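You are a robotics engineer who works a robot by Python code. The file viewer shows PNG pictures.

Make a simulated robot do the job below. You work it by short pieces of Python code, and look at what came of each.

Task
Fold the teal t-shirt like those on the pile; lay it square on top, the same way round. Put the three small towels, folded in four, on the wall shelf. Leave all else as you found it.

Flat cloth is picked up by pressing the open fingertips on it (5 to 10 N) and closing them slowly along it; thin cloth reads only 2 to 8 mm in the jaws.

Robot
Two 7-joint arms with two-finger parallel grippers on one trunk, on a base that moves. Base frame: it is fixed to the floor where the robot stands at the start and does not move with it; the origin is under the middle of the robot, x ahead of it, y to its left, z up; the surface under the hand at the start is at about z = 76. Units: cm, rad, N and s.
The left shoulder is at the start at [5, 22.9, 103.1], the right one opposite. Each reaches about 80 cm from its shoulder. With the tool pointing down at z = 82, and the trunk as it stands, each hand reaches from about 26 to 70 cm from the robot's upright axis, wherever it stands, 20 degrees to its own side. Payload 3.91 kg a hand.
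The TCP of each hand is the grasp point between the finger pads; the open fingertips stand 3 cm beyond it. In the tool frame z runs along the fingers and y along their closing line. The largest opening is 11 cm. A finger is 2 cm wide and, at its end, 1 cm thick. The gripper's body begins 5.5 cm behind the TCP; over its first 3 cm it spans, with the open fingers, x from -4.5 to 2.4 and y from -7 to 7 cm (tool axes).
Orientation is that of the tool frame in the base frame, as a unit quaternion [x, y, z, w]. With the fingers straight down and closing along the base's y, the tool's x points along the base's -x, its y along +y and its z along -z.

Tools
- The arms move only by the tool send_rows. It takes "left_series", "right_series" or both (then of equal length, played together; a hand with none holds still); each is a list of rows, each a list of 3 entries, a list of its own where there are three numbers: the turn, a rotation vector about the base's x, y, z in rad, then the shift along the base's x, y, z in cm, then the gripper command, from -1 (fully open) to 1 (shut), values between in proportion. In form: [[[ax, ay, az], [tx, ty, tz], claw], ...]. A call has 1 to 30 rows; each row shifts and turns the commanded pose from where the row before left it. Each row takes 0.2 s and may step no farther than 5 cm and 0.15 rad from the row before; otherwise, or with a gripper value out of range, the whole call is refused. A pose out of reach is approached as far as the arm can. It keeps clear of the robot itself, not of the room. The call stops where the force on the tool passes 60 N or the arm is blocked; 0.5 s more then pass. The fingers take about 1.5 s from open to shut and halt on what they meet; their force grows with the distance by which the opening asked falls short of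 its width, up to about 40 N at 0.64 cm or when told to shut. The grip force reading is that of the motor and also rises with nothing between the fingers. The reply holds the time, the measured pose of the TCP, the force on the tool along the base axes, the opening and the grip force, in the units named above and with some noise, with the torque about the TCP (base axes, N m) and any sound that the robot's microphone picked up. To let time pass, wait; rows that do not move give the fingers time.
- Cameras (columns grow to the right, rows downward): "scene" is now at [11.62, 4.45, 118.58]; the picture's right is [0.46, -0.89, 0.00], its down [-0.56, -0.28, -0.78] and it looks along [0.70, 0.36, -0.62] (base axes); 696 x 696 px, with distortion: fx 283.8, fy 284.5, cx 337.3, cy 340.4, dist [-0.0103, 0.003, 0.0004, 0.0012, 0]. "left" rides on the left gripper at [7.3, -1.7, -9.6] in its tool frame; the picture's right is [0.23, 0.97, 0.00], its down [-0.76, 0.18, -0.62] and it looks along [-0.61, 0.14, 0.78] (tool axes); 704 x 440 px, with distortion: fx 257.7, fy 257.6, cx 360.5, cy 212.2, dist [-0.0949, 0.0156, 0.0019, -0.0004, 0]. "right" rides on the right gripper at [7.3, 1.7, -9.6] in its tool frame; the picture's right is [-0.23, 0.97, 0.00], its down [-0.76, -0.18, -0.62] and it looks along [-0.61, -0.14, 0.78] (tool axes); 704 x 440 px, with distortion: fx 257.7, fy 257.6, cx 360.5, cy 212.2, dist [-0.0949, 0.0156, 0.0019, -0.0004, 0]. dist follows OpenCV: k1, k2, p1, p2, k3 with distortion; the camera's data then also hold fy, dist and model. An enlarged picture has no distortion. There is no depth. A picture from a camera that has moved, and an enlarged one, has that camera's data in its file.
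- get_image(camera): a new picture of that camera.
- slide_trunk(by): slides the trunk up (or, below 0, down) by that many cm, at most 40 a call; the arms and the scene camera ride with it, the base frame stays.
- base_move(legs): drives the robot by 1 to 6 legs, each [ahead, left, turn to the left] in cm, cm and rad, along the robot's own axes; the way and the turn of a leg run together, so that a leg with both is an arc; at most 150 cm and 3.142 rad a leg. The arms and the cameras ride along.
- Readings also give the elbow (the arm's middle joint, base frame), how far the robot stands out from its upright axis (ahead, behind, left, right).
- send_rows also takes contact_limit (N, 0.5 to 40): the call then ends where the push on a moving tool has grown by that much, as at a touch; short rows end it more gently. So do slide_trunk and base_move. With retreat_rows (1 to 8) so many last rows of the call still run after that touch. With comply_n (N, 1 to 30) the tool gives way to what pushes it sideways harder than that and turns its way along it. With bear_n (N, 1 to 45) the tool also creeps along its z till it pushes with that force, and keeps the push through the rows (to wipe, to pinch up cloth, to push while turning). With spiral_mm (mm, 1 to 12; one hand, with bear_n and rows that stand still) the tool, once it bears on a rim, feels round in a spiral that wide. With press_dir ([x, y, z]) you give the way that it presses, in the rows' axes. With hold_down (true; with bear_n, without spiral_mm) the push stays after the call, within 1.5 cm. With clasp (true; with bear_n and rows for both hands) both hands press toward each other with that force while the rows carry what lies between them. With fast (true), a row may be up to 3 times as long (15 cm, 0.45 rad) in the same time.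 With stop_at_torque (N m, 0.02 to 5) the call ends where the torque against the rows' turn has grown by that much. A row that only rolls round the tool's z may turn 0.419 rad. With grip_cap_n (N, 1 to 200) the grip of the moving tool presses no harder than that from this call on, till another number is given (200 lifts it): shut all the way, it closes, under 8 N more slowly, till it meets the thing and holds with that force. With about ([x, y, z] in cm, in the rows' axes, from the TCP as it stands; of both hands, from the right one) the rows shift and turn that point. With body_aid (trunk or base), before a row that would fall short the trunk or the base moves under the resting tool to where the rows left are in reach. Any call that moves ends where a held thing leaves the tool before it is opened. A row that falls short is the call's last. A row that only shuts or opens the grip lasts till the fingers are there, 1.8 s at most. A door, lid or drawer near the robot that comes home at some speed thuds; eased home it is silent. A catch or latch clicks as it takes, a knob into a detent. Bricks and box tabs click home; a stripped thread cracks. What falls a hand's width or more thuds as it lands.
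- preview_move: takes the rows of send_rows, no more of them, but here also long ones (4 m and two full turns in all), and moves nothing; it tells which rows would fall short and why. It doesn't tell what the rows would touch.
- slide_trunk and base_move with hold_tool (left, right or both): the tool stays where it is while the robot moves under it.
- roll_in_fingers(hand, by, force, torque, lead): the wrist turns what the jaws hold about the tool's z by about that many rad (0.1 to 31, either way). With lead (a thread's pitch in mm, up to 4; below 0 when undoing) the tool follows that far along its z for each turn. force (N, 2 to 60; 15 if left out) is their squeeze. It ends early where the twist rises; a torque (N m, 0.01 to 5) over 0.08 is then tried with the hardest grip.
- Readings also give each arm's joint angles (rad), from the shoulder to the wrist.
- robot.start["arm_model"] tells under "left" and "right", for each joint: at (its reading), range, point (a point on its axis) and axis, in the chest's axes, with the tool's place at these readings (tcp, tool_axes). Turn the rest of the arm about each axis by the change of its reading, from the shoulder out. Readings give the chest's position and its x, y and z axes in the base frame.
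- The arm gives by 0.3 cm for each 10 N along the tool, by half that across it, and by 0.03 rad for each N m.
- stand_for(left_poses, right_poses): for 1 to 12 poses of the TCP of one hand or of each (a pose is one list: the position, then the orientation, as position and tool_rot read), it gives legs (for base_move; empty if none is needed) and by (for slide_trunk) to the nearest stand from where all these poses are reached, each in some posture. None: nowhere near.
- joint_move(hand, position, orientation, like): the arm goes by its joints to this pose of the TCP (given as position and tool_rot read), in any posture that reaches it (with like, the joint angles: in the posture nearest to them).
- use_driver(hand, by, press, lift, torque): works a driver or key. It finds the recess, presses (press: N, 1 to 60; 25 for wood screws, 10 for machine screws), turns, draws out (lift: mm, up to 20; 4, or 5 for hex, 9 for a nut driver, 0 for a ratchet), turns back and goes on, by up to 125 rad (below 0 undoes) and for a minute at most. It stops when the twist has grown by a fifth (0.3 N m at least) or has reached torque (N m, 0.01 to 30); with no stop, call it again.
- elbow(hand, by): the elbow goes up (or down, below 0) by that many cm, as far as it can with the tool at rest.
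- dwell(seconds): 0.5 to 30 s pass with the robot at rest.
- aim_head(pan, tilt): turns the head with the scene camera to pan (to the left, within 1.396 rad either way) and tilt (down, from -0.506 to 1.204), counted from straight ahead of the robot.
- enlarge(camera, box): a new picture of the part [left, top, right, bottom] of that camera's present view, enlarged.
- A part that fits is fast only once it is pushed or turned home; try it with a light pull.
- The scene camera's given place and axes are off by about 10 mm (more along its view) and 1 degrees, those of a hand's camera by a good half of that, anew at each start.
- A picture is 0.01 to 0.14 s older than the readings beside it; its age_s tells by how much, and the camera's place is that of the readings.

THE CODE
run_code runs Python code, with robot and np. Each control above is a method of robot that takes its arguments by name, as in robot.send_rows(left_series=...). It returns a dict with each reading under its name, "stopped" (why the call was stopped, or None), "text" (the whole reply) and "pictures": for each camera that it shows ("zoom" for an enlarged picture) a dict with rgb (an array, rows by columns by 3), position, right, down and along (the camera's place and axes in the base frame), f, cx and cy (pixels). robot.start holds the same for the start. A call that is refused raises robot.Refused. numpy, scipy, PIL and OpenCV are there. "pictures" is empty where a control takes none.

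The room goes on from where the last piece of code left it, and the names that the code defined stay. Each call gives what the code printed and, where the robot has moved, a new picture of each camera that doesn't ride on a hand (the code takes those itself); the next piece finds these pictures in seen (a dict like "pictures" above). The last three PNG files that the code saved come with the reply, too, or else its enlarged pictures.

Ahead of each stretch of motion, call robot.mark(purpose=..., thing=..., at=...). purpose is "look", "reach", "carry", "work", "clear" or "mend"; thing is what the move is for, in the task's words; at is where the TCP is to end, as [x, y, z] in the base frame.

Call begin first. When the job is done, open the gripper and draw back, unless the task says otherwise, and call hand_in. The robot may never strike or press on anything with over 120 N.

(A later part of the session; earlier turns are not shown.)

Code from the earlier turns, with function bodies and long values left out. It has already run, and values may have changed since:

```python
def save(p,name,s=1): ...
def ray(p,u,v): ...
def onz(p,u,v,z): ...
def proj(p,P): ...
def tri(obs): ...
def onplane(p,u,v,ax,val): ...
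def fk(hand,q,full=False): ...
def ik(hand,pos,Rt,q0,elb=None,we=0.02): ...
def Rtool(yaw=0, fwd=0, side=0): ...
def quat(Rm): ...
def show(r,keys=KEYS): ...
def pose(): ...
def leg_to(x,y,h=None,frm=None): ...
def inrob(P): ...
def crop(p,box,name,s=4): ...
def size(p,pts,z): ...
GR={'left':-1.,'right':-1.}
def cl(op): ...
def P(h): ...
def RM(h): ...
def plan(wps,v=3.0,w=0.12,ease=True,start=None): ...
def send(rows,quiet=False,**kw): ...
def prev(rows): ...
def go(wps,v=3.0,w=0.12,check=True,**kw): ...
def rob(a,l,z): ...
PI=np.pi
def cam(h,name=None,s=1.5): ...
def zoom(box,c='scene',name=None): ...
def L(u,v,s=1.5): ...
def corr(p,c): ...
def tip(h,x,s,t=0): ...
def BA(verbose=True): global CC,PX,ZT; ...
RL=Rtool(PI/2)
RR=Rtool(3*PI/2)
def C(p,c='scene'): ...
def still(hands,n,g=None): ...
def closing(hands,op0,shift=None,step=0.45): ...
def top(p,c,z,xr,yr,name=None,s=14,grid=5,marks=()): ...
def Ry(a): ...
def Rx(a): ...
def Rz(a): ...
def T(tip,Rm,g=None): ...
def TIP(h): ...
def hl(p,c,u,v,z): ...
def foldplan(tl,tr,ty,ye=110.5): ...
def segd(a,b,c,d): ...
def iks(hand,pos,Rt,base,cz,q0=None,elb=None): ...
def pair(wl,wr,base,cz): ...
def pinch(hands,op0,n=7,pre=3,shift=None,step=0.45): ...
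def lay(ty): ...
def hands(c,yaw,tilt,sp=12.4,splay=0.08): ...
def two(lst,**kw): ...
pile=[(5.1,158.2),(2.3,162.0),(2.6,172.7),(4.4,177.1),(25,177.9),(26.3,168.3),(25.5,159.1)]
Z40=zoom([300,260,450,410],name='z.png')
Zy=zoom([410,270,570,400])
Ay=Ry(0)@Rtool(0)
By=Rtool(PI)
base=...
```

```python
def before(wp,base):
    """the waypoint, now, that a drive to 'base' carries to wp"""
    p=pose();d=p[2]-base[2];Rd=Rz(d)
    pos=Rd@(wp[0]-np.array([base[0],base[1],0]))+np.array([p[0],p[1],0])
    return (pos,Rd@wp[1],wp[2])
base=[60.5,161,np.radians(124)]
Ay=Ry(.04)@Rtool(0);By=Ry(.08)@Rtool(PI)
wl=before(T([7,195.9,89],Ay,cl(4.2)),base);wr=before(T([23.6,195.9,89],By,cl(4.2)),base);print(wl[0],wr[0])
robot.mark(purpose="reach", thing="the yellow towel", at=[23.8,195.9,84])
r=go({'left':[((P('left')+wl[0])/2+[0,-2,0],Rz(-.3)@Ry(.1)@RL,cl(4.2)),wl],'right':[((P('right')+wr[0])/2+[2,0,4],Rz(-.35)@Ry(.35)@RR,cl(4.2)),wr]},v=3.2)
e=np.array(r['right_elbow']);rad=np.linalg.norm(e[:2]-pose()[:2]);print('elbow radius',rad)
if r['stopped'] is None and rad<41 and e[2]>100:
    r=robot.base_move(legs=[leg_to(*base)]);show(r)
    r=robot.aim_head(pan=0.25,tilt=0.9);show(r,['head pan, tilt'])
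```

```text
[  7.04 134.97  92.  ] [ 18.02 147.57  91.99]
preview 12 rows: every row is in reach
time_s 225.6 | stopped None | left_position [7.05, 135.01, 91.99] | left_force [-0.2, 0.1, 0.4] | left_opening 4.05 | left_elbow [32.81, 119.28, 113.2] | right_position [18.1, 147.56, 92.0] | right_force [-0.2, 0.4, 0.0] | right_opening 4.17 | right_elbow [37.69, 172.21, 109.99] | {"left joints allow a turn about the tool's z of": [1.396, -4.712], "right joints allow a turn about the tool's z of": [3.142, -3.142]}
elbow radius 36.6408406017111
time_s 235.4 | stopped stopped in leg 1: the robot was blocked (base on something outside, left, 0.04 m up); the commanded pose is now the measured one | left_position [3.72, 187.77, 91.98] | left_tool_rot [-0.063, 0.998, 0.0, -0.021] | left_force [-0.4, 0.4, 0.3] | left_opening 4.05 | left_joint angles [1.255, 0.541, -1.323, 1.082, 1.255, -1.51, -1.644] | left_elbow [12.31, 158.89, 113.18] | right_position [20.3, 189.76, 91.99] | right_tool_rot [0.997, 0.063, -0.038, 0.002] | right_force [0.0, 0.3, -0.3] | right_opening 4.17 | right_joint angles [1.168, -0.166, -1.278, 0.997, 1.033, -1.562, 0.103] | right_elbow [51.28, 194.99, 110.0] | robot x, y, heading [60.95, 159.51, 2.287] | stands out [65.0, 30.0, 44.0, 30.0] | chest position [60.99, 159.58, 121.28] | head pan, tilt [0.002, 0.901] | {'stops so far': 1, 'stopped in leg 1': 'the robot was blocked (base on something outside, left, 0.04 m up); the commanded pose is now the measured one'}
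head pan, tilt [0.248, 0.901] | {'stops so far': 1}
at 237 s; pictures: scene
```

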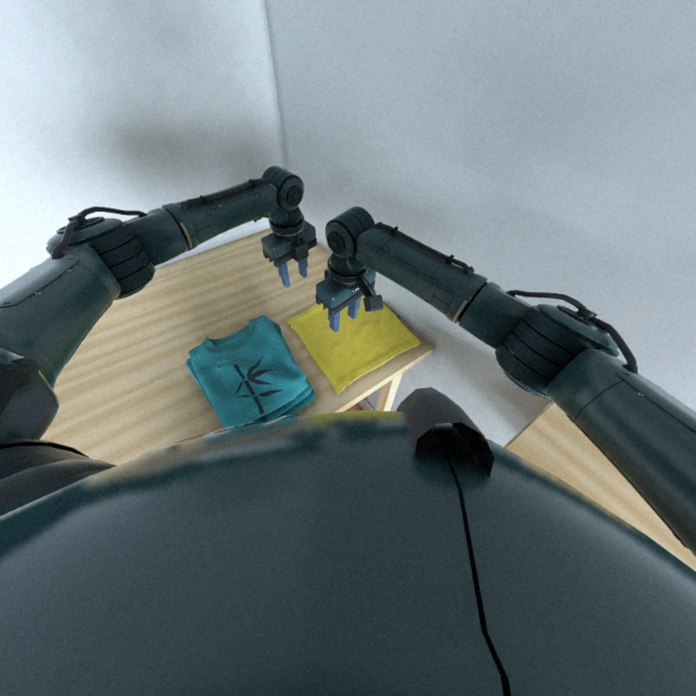

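```python
for cz,tl in((121.2,.04),(121.2,.2),(116,.1)):
    print(cz,tl,pair(T([7.3,195.9,76.5],Ry(tl)@Rtool(0)),T([23.6,195.9,76.5],Ry(.15)@Rtool(PI)),pose(),cz))
S41=seen['scene'];L41=cam('left','l.png');R41=cam('right','r.png');Z41=zoom([170,280,450,450],name='z.png')
```

```text
121.2 0.04 L err 0.9 m 0.10 j4 el [ 24.23 172.14 109.75] | R err 0.0 m 0.40 j2 el [ 56.35 196.46 104.2 ] wr_r [ 49.85   1.78 -22.95]| d 16.0
121.2 0.2 L err 0.0 m 0.43 j4 el [ 21.69 169.57 108.59] | R err 0.0 m 0.40 j2 el [ 56.35 196.46 104.2 ] wr_r [ 49.85   1.78 -22.95]| d 14.3
116 0.1 L err 0.0 m 0.56 j2 el [ 19.14 168.34 105.59] | R err 0.0 m 0.44 j2 el [ 56.78 198.19 100.55] wr_r [ 49.85   1.78 -17.75]| d 16.4
at 237 s; pictures: l.png, r.png, z.png
```

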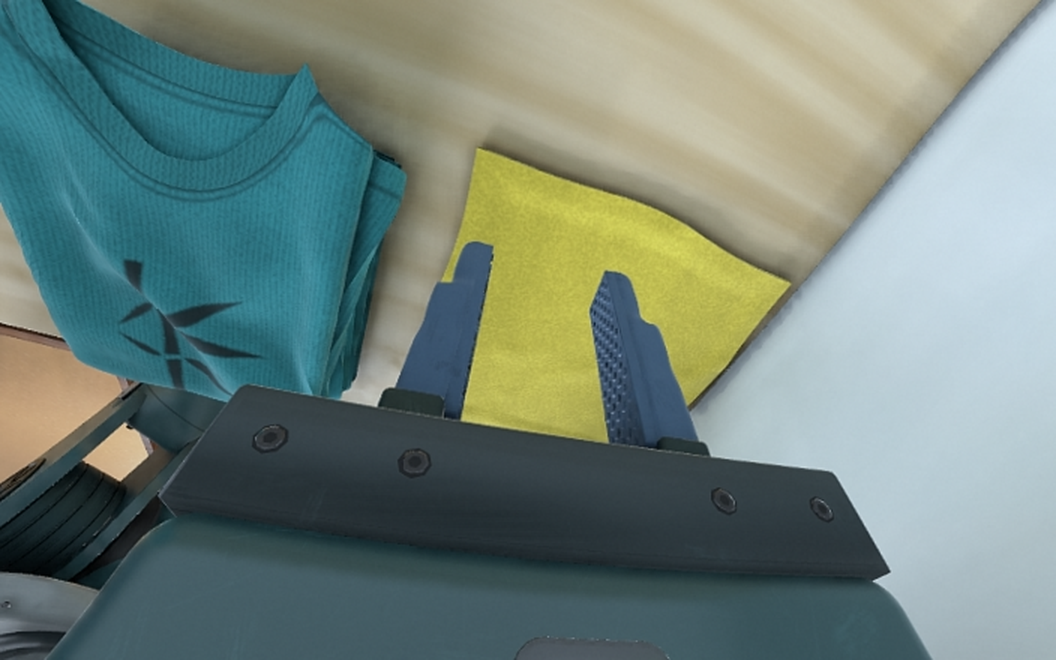

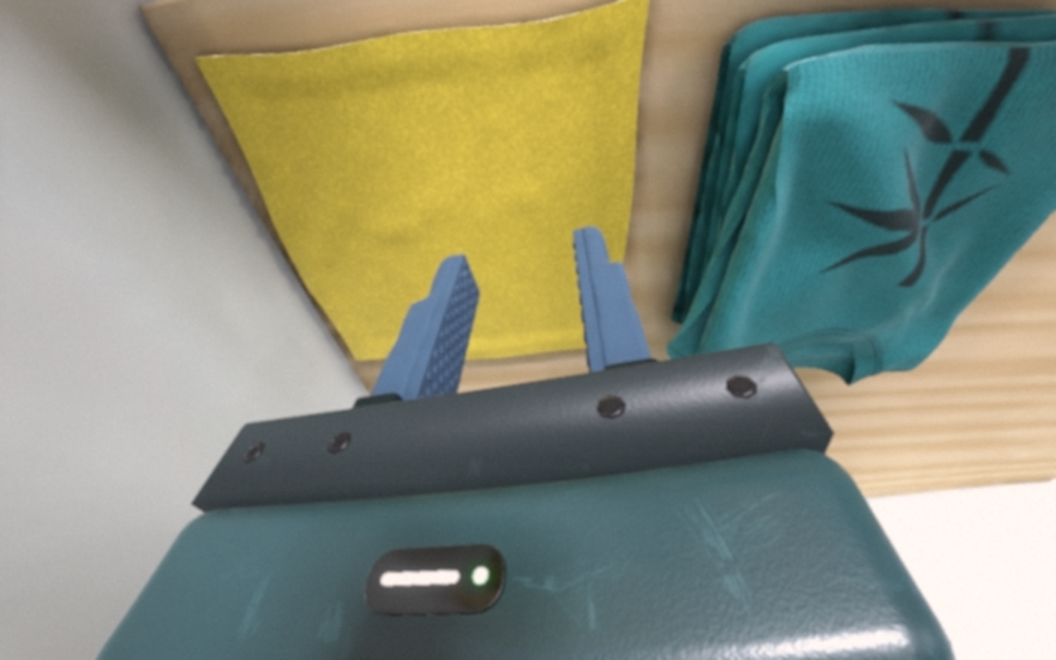

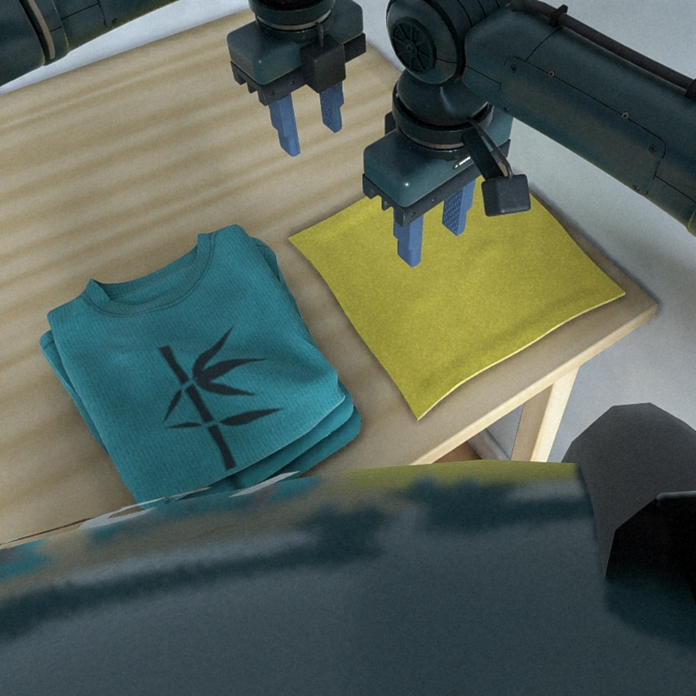

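```python
Lc,Rc,Zc=C(L41,'left'),C(R41,'right'),C(Z41)
for n,(a,b,c) in dict(hemR=((405,172),(670,350),(275,255)),leaf1=((243,303),(823,272),(233,326)),leaf2=((263,357),(829,203),(267,359)),stemtop=((133,261),(907,286),(165,348)),collR=((306,64),(850,385),(198,234)),node=((172,320),(925,222),(186,385))).items():
    X,e=tri([(Lc,*L(*a)),(Rc,*L(*b)),(Zc,*c)]);print(n,X,np.round(e,2))
print('leaf3',tri([(Rc,*L(892,101)),(Zc,281,408)]),'foldR',tri([(Rc,*L(787,69)),(Zc,345,398)]))
print('towel',hl(L41,'left',477,148,ZT+.45),hl(L41,'left',791,283,ZT+.45),hl(R41,'right',196,56,ZT+.45),hl(R41,'right',355,361,ZT+.45),hl(R41,'right',640,100,ZT+.45),[onz(Zc,u,v,ZT+.45) for u,v in[(289,238),(418,417),(625,293)]])
```

```text
hemR [  5.18 180.19  79.72] [0.24 1.02 1.13]
leaf1 [ 14.3  172.68  83.26] [0.29 0.53 0.48]
leaf2 [ 18.73 173.62  82.9 ] [0.19 0.55 0.51]
stemtop [ 13.18 166.81  83.65] [0.23 0.69 0.6 ]
collR [  3.32 172.85  84.09] [4.26 5.11 1.38]
node [ 17.43 167.32  83.03] [0.73 0.73 0.76]
leaf3 (array([ 23.53, 172.15,  82.55]), [0.3547095086088459, 0.3547095086088239]) foldR (array([ 24.96, 177.16,  81.3 ]), [0.4818086369265116, 0.48180863692650716])
towel [  3.14 183.37  76.53] [  3.75 208.63  76.53] [ 28.25 207.88  76.53] [  2.02 209.32  76.53] [ 22.4  182.79  76.53] [array([  2.69, 183.33,  76.53]), array([ 28.45, 182.78,  76.53]), array([ 28.89, 208.34,  76.53])]
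at 237 s; pictures: none, as the robot has not moved
```

```python
robot.mark(purpose="work", thing="the folded t-shirt (tuck its right corner in)", at=[6.8,181,81.6])
An=Ry(.08)@Rtool(0)
r=go({'left':[T([6.3,186,80.5],An),T([6.3,184.6,78.5],An),T([6.3,180.9,78.7],An)]},v=[2.5,1.2,0.7])
L42=cam('left','l.png');Z42=zoom([170,280,450,450],name='z.png')
```

```text
preview 12 rows: every row is in reach
time_s 239.8 | stopped None | left_position [6.6, 180.96, 81.7] | left_force [-0.3, 0.6, 0.2] | left_opening 4.05 | left_elbow [12.19, 152.31, 108.81] | right_position [20.29, 189.71, 91.98] | right_force [-0.2, 0.5, 0.1] | right_opening 4.17 | right_elbow [51.28, 194.88, 110.0] | {"left joints allow a turn about the tool's z of": [1.396, -5.76], 'stops so far': 1}
at 240 s; pictures: scene, l.png, z.png
```

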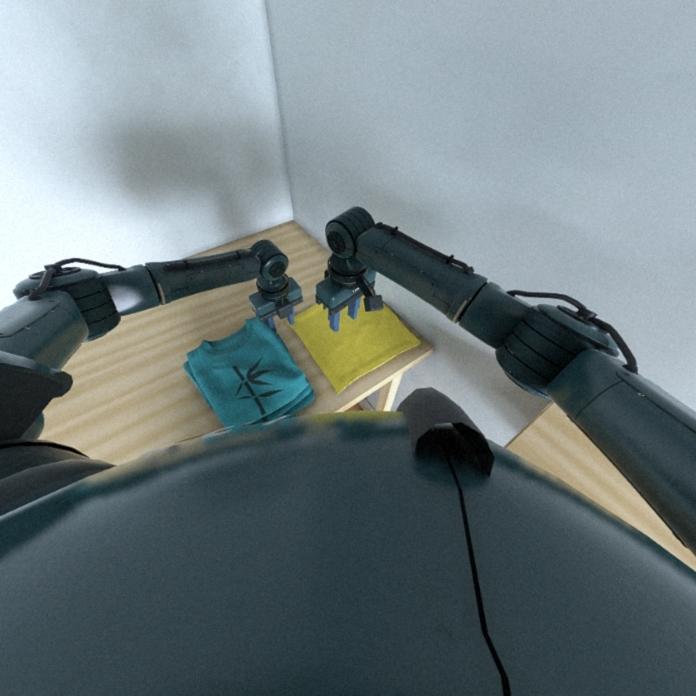

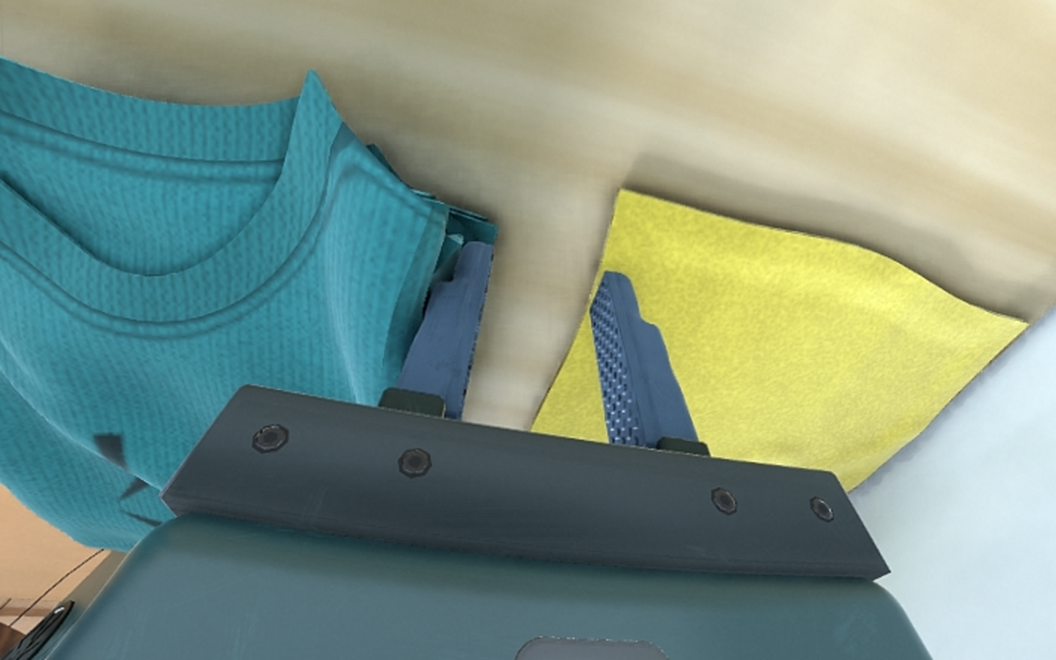

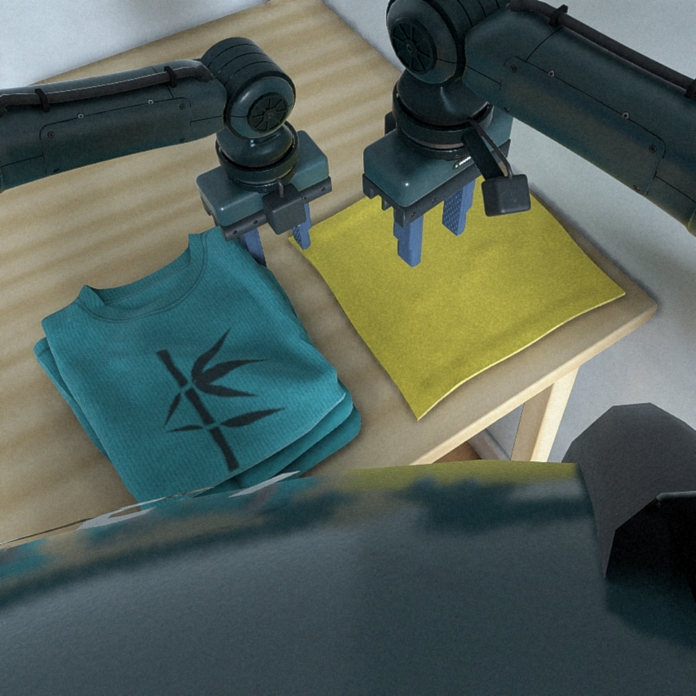

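```python
robot.mark(purpose="reach", thing="the yellow towel's middle line", at=[23.7,195.9,79.5])
Ay=Ry(.2)@Rtool(0);By=Ry(.12)@Rtool(PI)
r=go({'left':[T([6.6,184.5,79.3],An),T([7.4,192,80.5],Ay),T([7.6,196.0,77.5],Ay)],'right':[T([21.5,191.5,86],By),T([23,195,81],By),T([23.3,195.6,77.5],By)]},v=[1.5,2.5,1.5])
r=send(still(['left','right'],5),bear_n=7,press_dir=[0,0,-1])
L43=cam('left','l.png');R43=cam('right','r.png');Z43=zoom([170,280,450,450],name='z.png')
print(TIP('left'),TIP('right'))
```

```text
preview 10 rows: every row is in reach
time_s 242.3 | stopped None | left_position [8.11, 196.03, 80.43] | left_force [0.0, 0.4, 0.2] | left_opening 4.05 | left_elbow [21.19, 169.29, 108.81] | right_position [23.63, 195.6, 80.46] | right_force [0.2, 0.5, 0.2] | right_opening 4.17 | right_elbow [55.5, 195.91, 104.79] | {"left joints allow a turn about the tool's z of": [1.222, -4.887], "right joints allow a turn about the tool's z of": [3.316, -3.142], 'stops so far': 1}
time_s 243.7 | stopped None | left_position [8.16, 196.04, 79.37] | left_force [-0.1, -1.3, 6.2] | left_opening 4.05 | left_elbow [22.38, 170.1, 108.52] | right_position [23.7, 195.55, 79.69] | right_force [0.9, 1.6, 7.1] | right_opening 4.17 | right_elbow [55.4, 195.61, 104.5] | {'left_mean force': [-0.6, -0.01, 1.93], 'right_mean force': [0.48, 0.77, 3.26], "left joints allow a turn about the tool's z of": [1.222, -4.887], "right joints allow a turn about the tool's z of": [3.316, -3.142], 'stops so far': 1}
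[  7.57 196.02  76.43] [ 23.33 195.56  76.71]
at 244 s; pictures: scene, l.png, r.png, z.png
```

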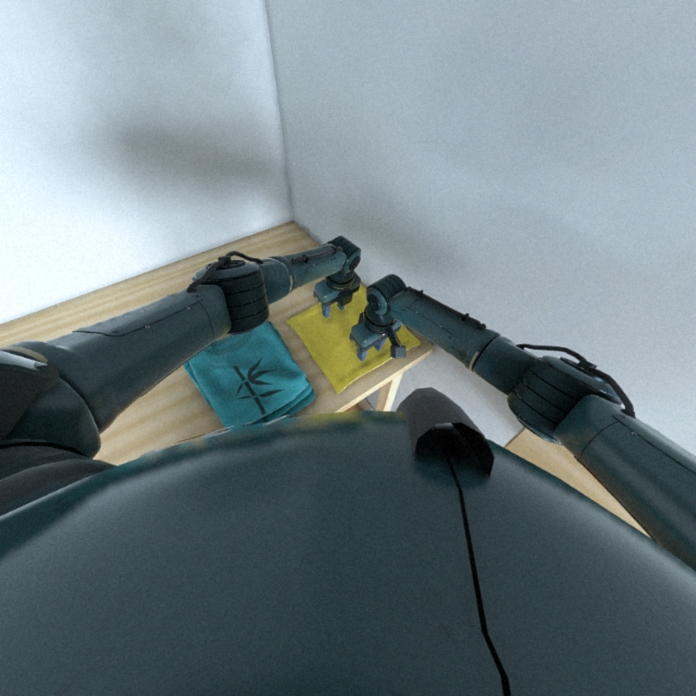

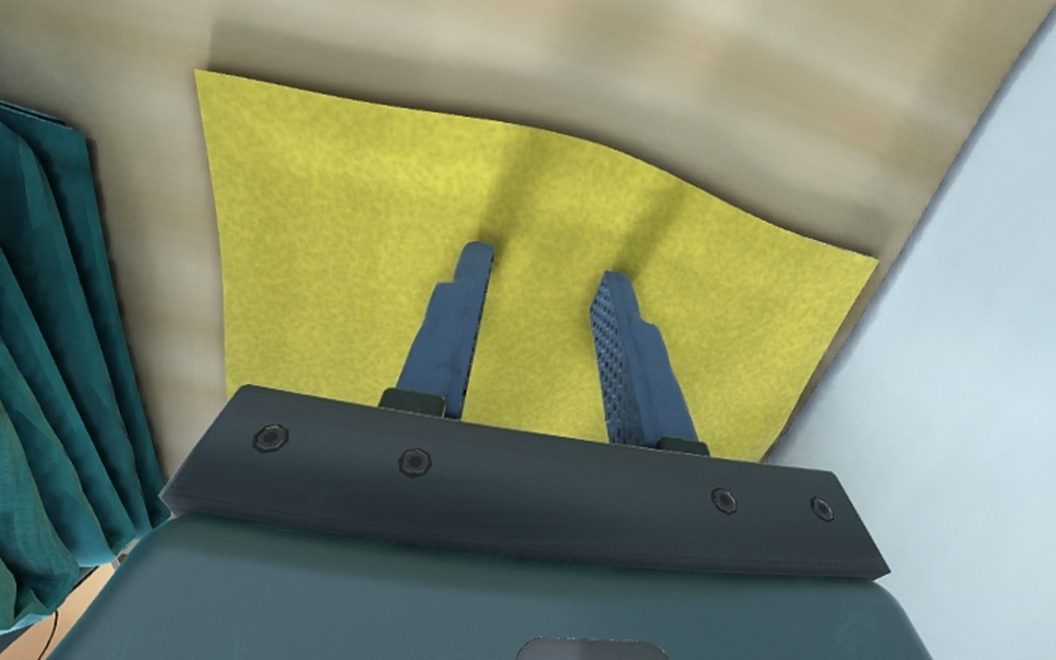

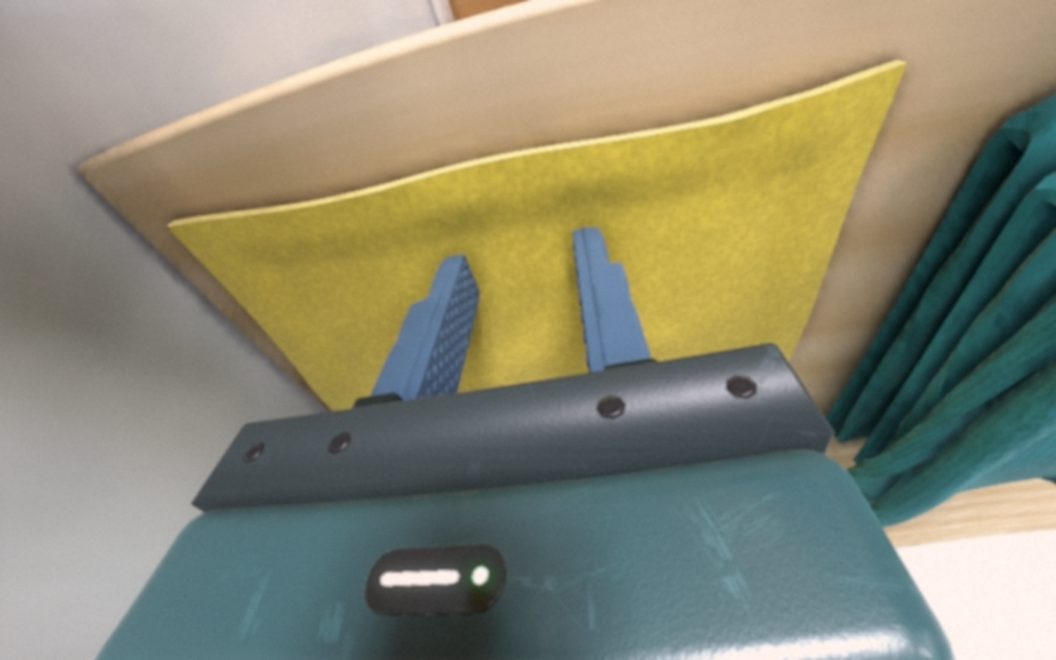

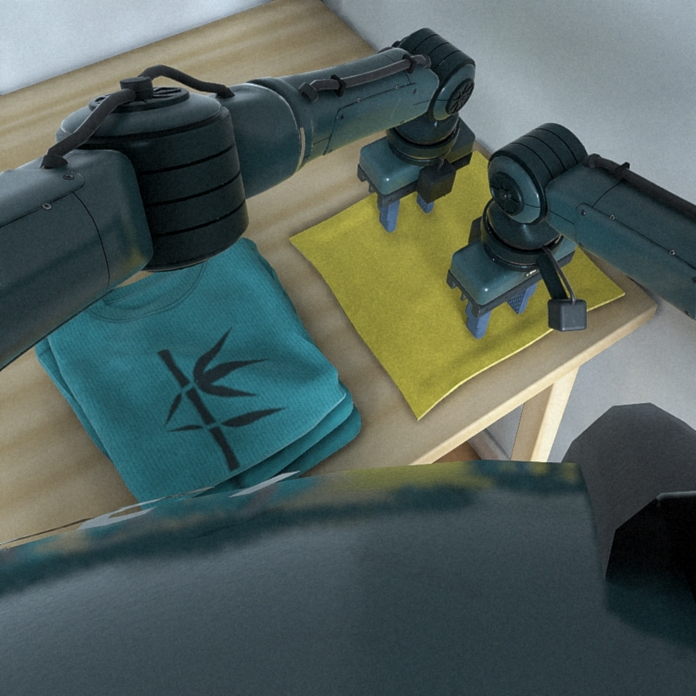

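```python
print(hl(L43,'left',194,69,ZT+.5),hl(L43,'left',879,261,ZT+.5),hl(R43,'right',168,224,ZT+.5),hl(R43,'right',905,62,ZT+.5))
robot.mark(purpose="work", thing="the yellow towel (fold in half)", at=[23.7,193,97])
r=send(closing(['left','right'],4.1),bear_n=7,press_dir=[0,0,-1])
L44=cam('left');R44=cam('right')
if min(r['left_opening'],r['right_opening'])>0.1:
    tl,tr=TIP('left'),TIP('right')
    r=go({'left':[T(tl+[0,0,3],Ay),T(tl+[0,-2,16.5],Ry(.12)@Rtool(0))],'right':[T(tr+[0,0,3],By),T(tr+[0,-2,16.3],By)]},v=[1,2])
L45=cam('left','l.png');R45=cam('right','r.png');Z45=zoom([200,210,480,430],name='z.png')
```

```text
[  3.16 183.99  76.58] [  3.79 208.79  76.58] [ 28.45 208.11  76.58] [ 27.77 182.93  76.58]
time_s 247.5 | stopped None | left_position [8.17, 196.11, 79.32] | left_force [0.1, -0.3, 7.3] | left_opening 0.38 | left_elbow [22.41, 170.2, 108.49] | right_position [23.62, 195.59, 79.69] | right_force [-1.0, 1.7, 7.0] | right_opening 0.41 | right_elbow [55.3, 195.52, 104.5] | {'left_mean force': [-0.02, -0.1, 6.94], 'right_mean force': [-0.27, 0.73, 6.93], "left joints allow a turn about the tool's z of": [1.222, -4.887], "right joints allow a turn about the tool's z of": [3.316, -3.142], 'stops so far': 1}
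preview 11 rows: every row is in reach
time_s 250.2 | stopped None | left_position [7.93, 194.02, 95.54] | left_force [0.2, 0.2, -0.2] | left_opening 0.36 | left_elbow [14.7, 164.31, 114.49] | right_position [23.69, 193.63, 95.64] | right_force [-0.4, 0.4, -0.3] | right_opening 0.38 | right_elbow [55.1, 199.22, 109.7] | {"left joints allow a turn about the tool's z of": [1.396, -5.411], "right joints allow a turn about the tool's z of": [3.142, -3.316], 'stops so far': 1}
at 251 s; pictures: scene, l.png, r.png, z.png
```

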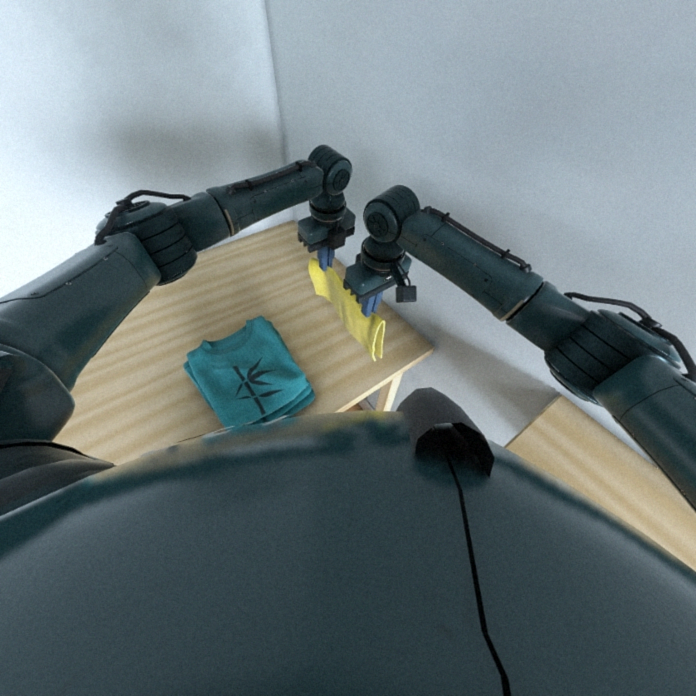

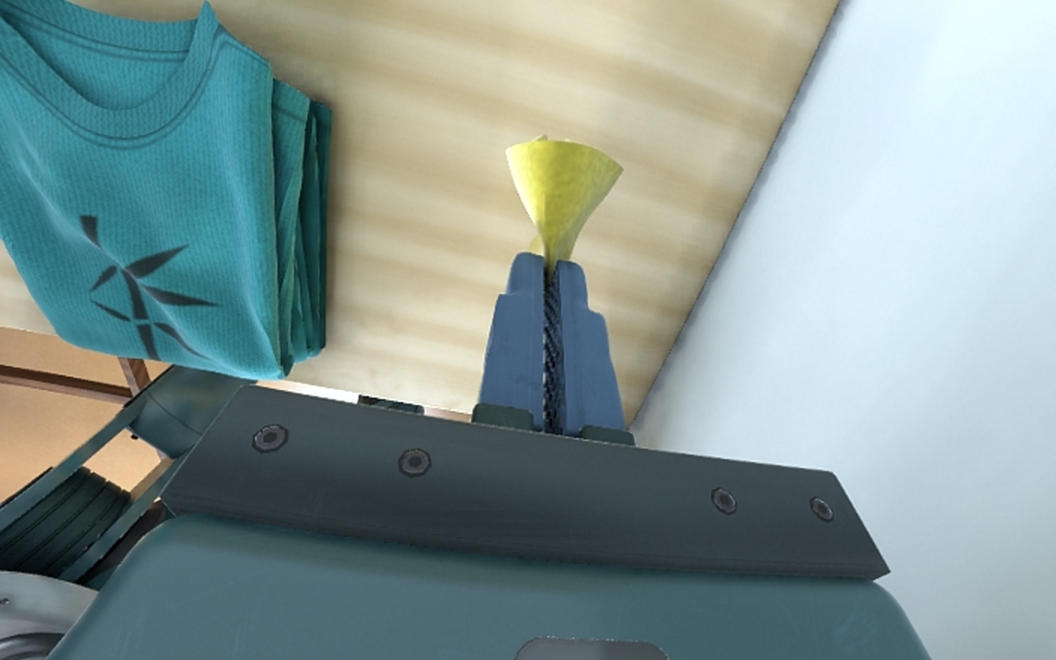

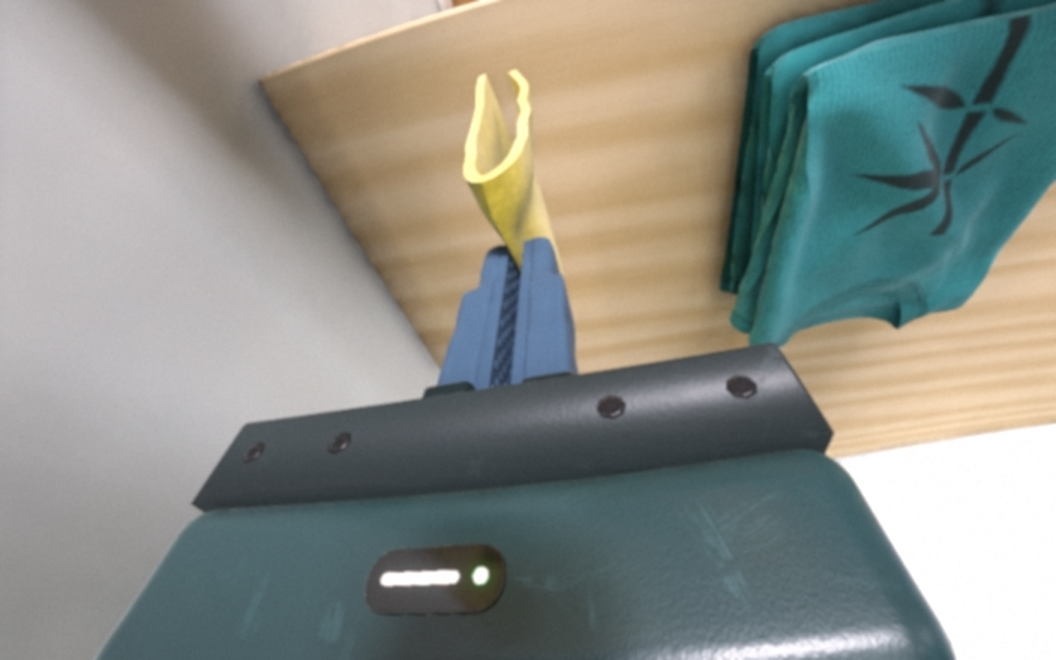

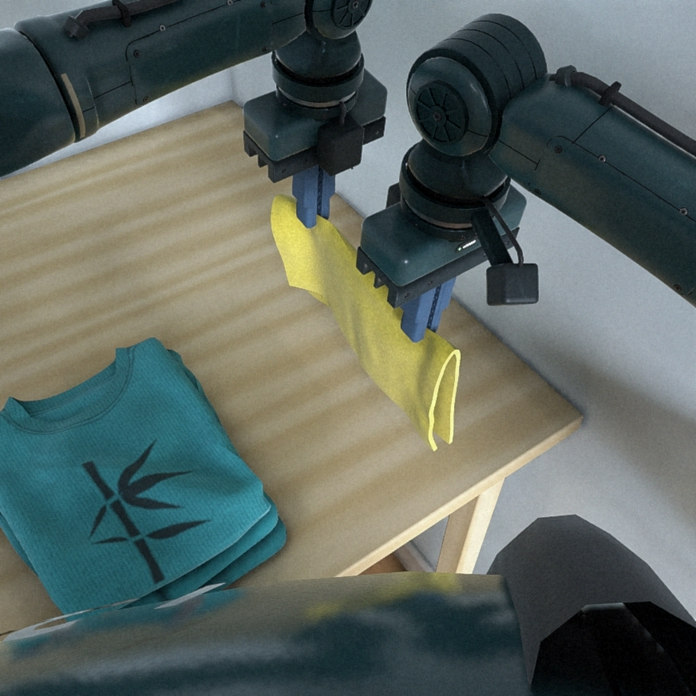

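```python
def yl_(y,z,t): return T([7.5,y+.3,z],Rx(t)@Ry(.1)@Rtool(0)),T([23.4,y,z+.15],Rx(t)@By)
w1=[yl_(201,91.3,.3),yl_(204.3,89,.42)]
w2=[yl_(201.3,87.3,.45),yl_(198.3,85.3,.47),yl_(195.4,82.3,.5),yl_(192.7,78.1,.55)]
ws=w1+w2
r=go({'left':[w[0] for w in ws],'right':[w[1] for w in ws]},v=[2,1.5,1.2,1.2,1.2,1.2])
L46=cam('left','l.png');R46=cam('right','r.png');Z46=zoom([200,210,480,430],name='z.png')
```

```text
preview 21 rows: every row is in reach
time_s 258.3 | stopped None | left_position [7.8, 191.44, 80.61] | left_force [1.5, 0.2, 0.3] | left_opening 0.36 | left_elbow [14.4, 153.08, 105.1] | right_position [23.72, 191.21, 80.73] | right_force [-1.6, 0.6, 0.3] | right_opening 0.36 | right_elbow [52.9, 192.2, 104.61] | {"left joints allow a turn about the tool's z of": [1.571, -5.585], "right joints allow a turn about the tool's z of": [2.967, -3.84], 'stops so far': 1}
at 258 s; pictures: scene, l.png, r.png, z.png
```

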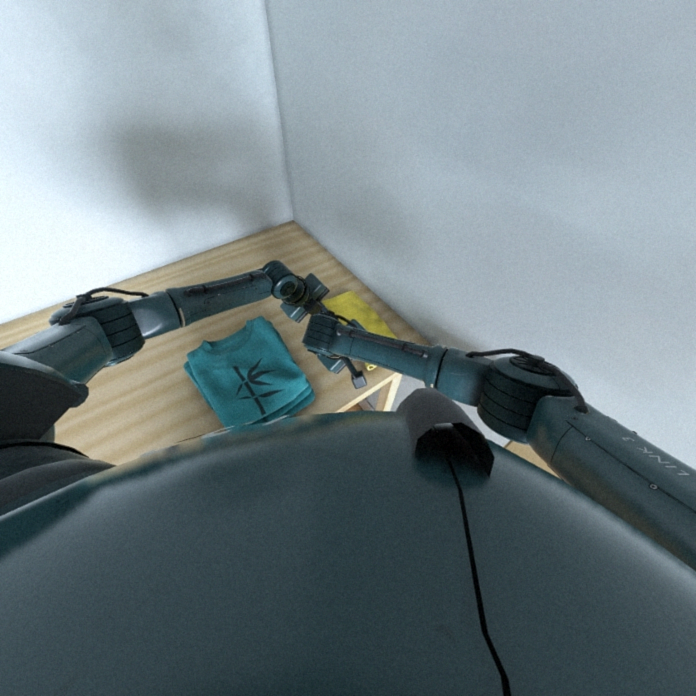

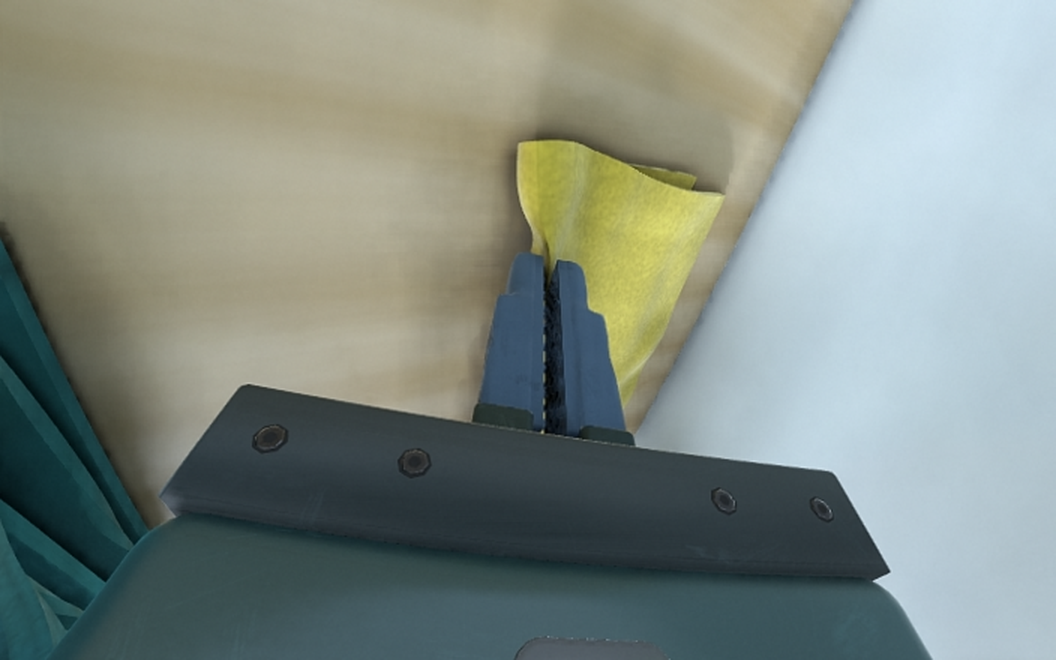

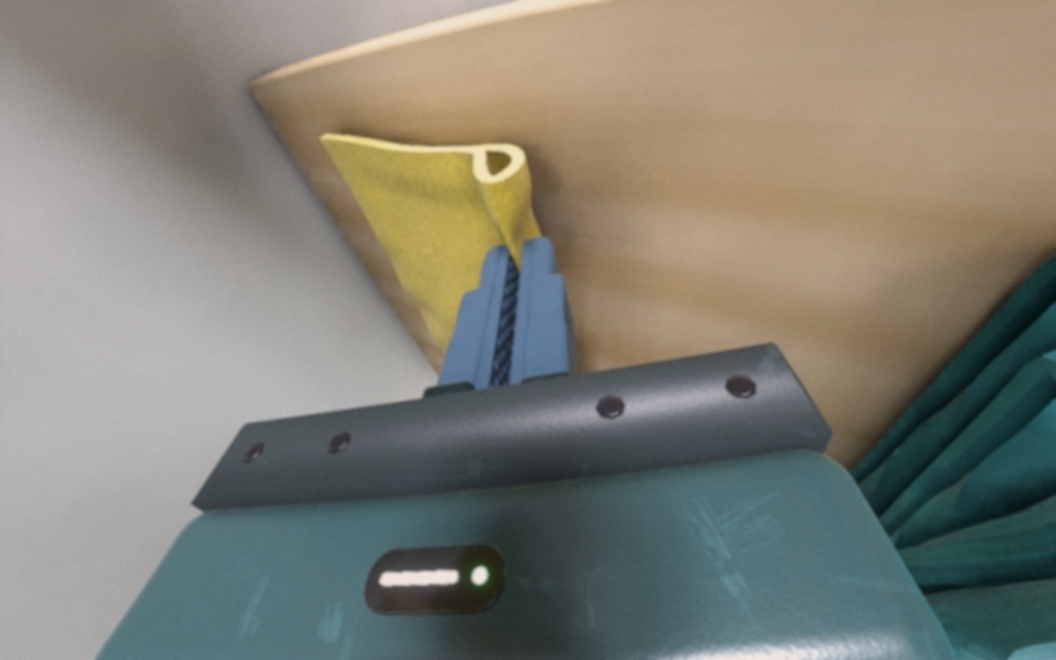

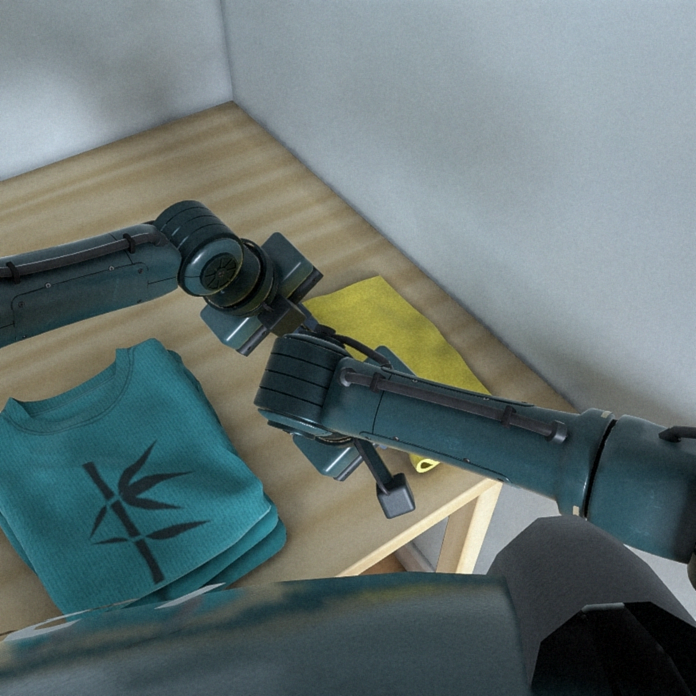

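```python
robot.mark(purpose="clear", thing="the yellow towel", at=[23.7,189,88])
r=send({'left':[[[0,0,0],[0.1,0,0.15],cl(2.0)]]*2,'right':[[[0,0,0],[-0.1,0,0.15],cl(2.0)]]*2},quiet=True)
ws=[yl_(191.2,78.3,.4),yl_(189.3,78.5,.25),yl_(189,83,.15)]
r=go({'left':[w[0] for w in ws],'right':[w[1] for w in ws]},v=[.9,.9,2],quiet=True)
robot.mark(purpose="reach", thing="the half-folded yellow towel's middle", at=[15.5,197,86])
r=go({'left':[T([10,192,86],Rtool(.6),cl(4.2)),T([15.5,197,84],Rtool(PI/2),cl(4.2))],'right':[T([36,184,92],Ry(.1)@Rtool(PI-.2),cl(4.2)),T([50,186,96],Rtool(PI-.3),cl(4.2))]},v=3.2,w=.14)
L47=cam('left','l.png');Z47=zoom([250,230,470,430],name='z.png');_=top(Z47,'scene',ZT+.9,(-3,34),(176,214),'t1.png',20)
```

```text
preview 7 rows: every row is in reach
preview 13 rows: every row is in reach
time_s 263.4 | stopped stopped in row 11 (right hand): the arm was blocked; the commanded pose is now the measured one | left_position [12.54, 194.46, 88.7] | left_force [-0.2, 0.3, 0.1] | left_opening 4.26 | left_elbow [16.99, 165.11, 109.6] | right_position [43.81, 183.87, 97.74] | right_force [-0.2, 0.6, -0.1] | right_opening 4.27 | right_elbow [64.61, 205.81, 111.29] | {"left joints allow a turn about the tool's z of": [2.443, -4.189], "right joints allow a turn about the tool's z of": [1.92, -4.189], 'the right forearm leant on something, up to 28 N': '', 'stops so far': 2, 'stopped in row 11 (right hand)': 'the arm was blocked; the commanded pose is now the measured one'}
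STOPPED stopped in row 11 (right hand): the arm was blocked; the commanded pose is now the measured one
at 263 s; pictures: scene, l.png, z.png, t1.png
```

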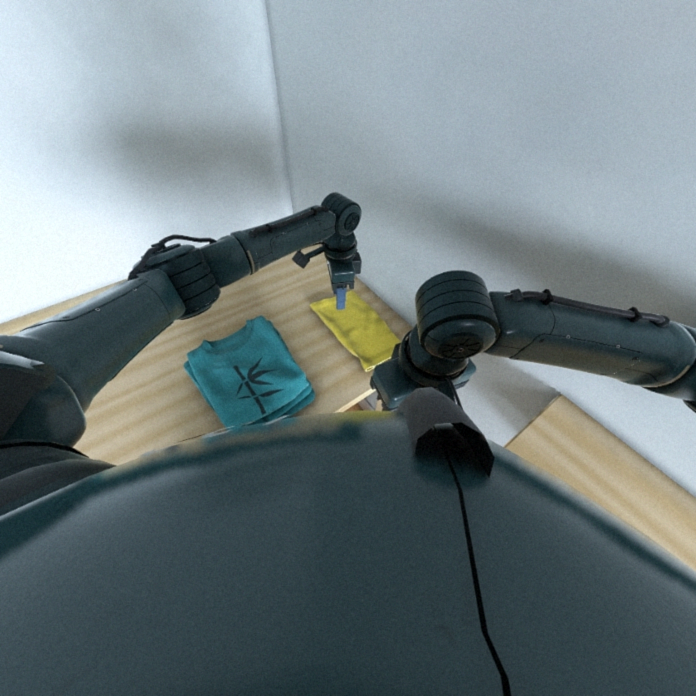

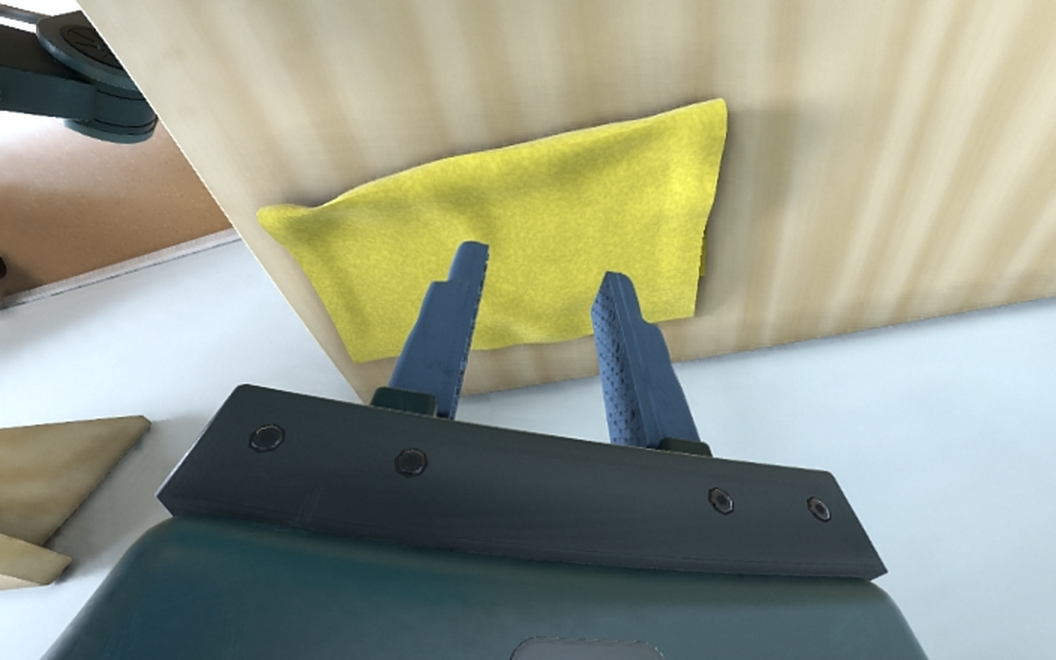

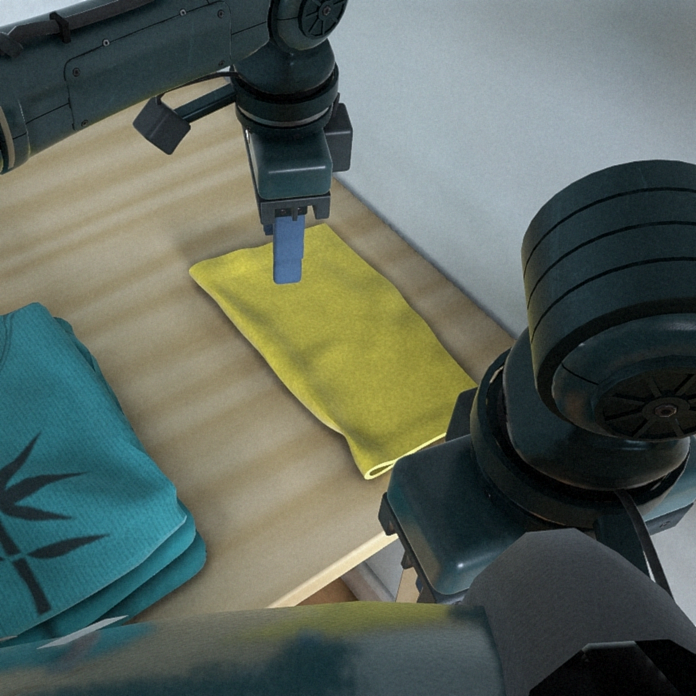

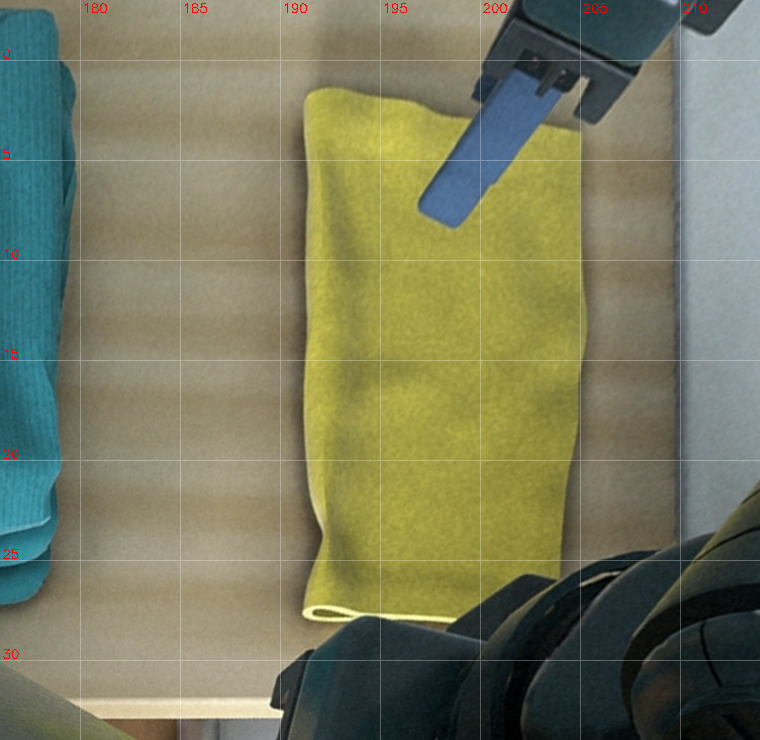

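```python
robot.mark(purpose="mend", thing="the right elbow (off the wall)", at=[51.4,183.6,97.7])
r=robot.base_move(legs=[leg_to(64,156.3,np.radians(122))]);show(r)
GR['left']=cl(4.2);GR['right']=cl(4.2)
Z48=zoom([230,230,450,430],name='z.png');_=top(Z48,'scene',ZT+.9,(-3,34),(176,214),'t1.png',20)
print([hl(L47,'left',u,v,ZT+.9) for u,v in[(259,210),(725,99),(694,317),(356,361)]])
```

```text
time_s 264.7 | stopped None | left_position [21.74, 198.7, 88.66] | left_tool_rot [-0.452, 0.892, -0.001, -0.006] | left_force [-0.1, 0.4, 0.4] | left_opening 4.26 | left_joint angles [1.154, 0.279, -1.21, 0.974, 1.101, -1.543, -0.555] | left_elbow [21.43, 168.89, 109.6] | right_position [50.85, 183.28, 97.62] | right_tool_rot [0.979, -0.202, -0.025, 0.001] | right_force [0.1, 0.5, 0.0] | right_opening 4.27 | right_joint angles [1.211, 0.398, -1.419, 2.201, 1.265, -1.737, 1.133] | right_elbow [75.02, 201.51, 111.18] | robot x, y, heading [63.81, 156.39, 2.125] | stands out [65.0, 30.0, 37.0, 39.0] | chest position [63.96, 156.35, 121.27] | head pan, tilt [0.248, 0.901] | {'the right forearm leant on something, up to 12 N': '', 'stops so far': 2}
[array([ 28.81, 191.09,  76.98]), array([  2.6 , 191.51,  76.98]), array([  4.23, 205.07,  76.98]), array([ 29.2 , 203.5 ,  76.98])]
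at 265 s; pictures: scene, z.png, t1.png
```

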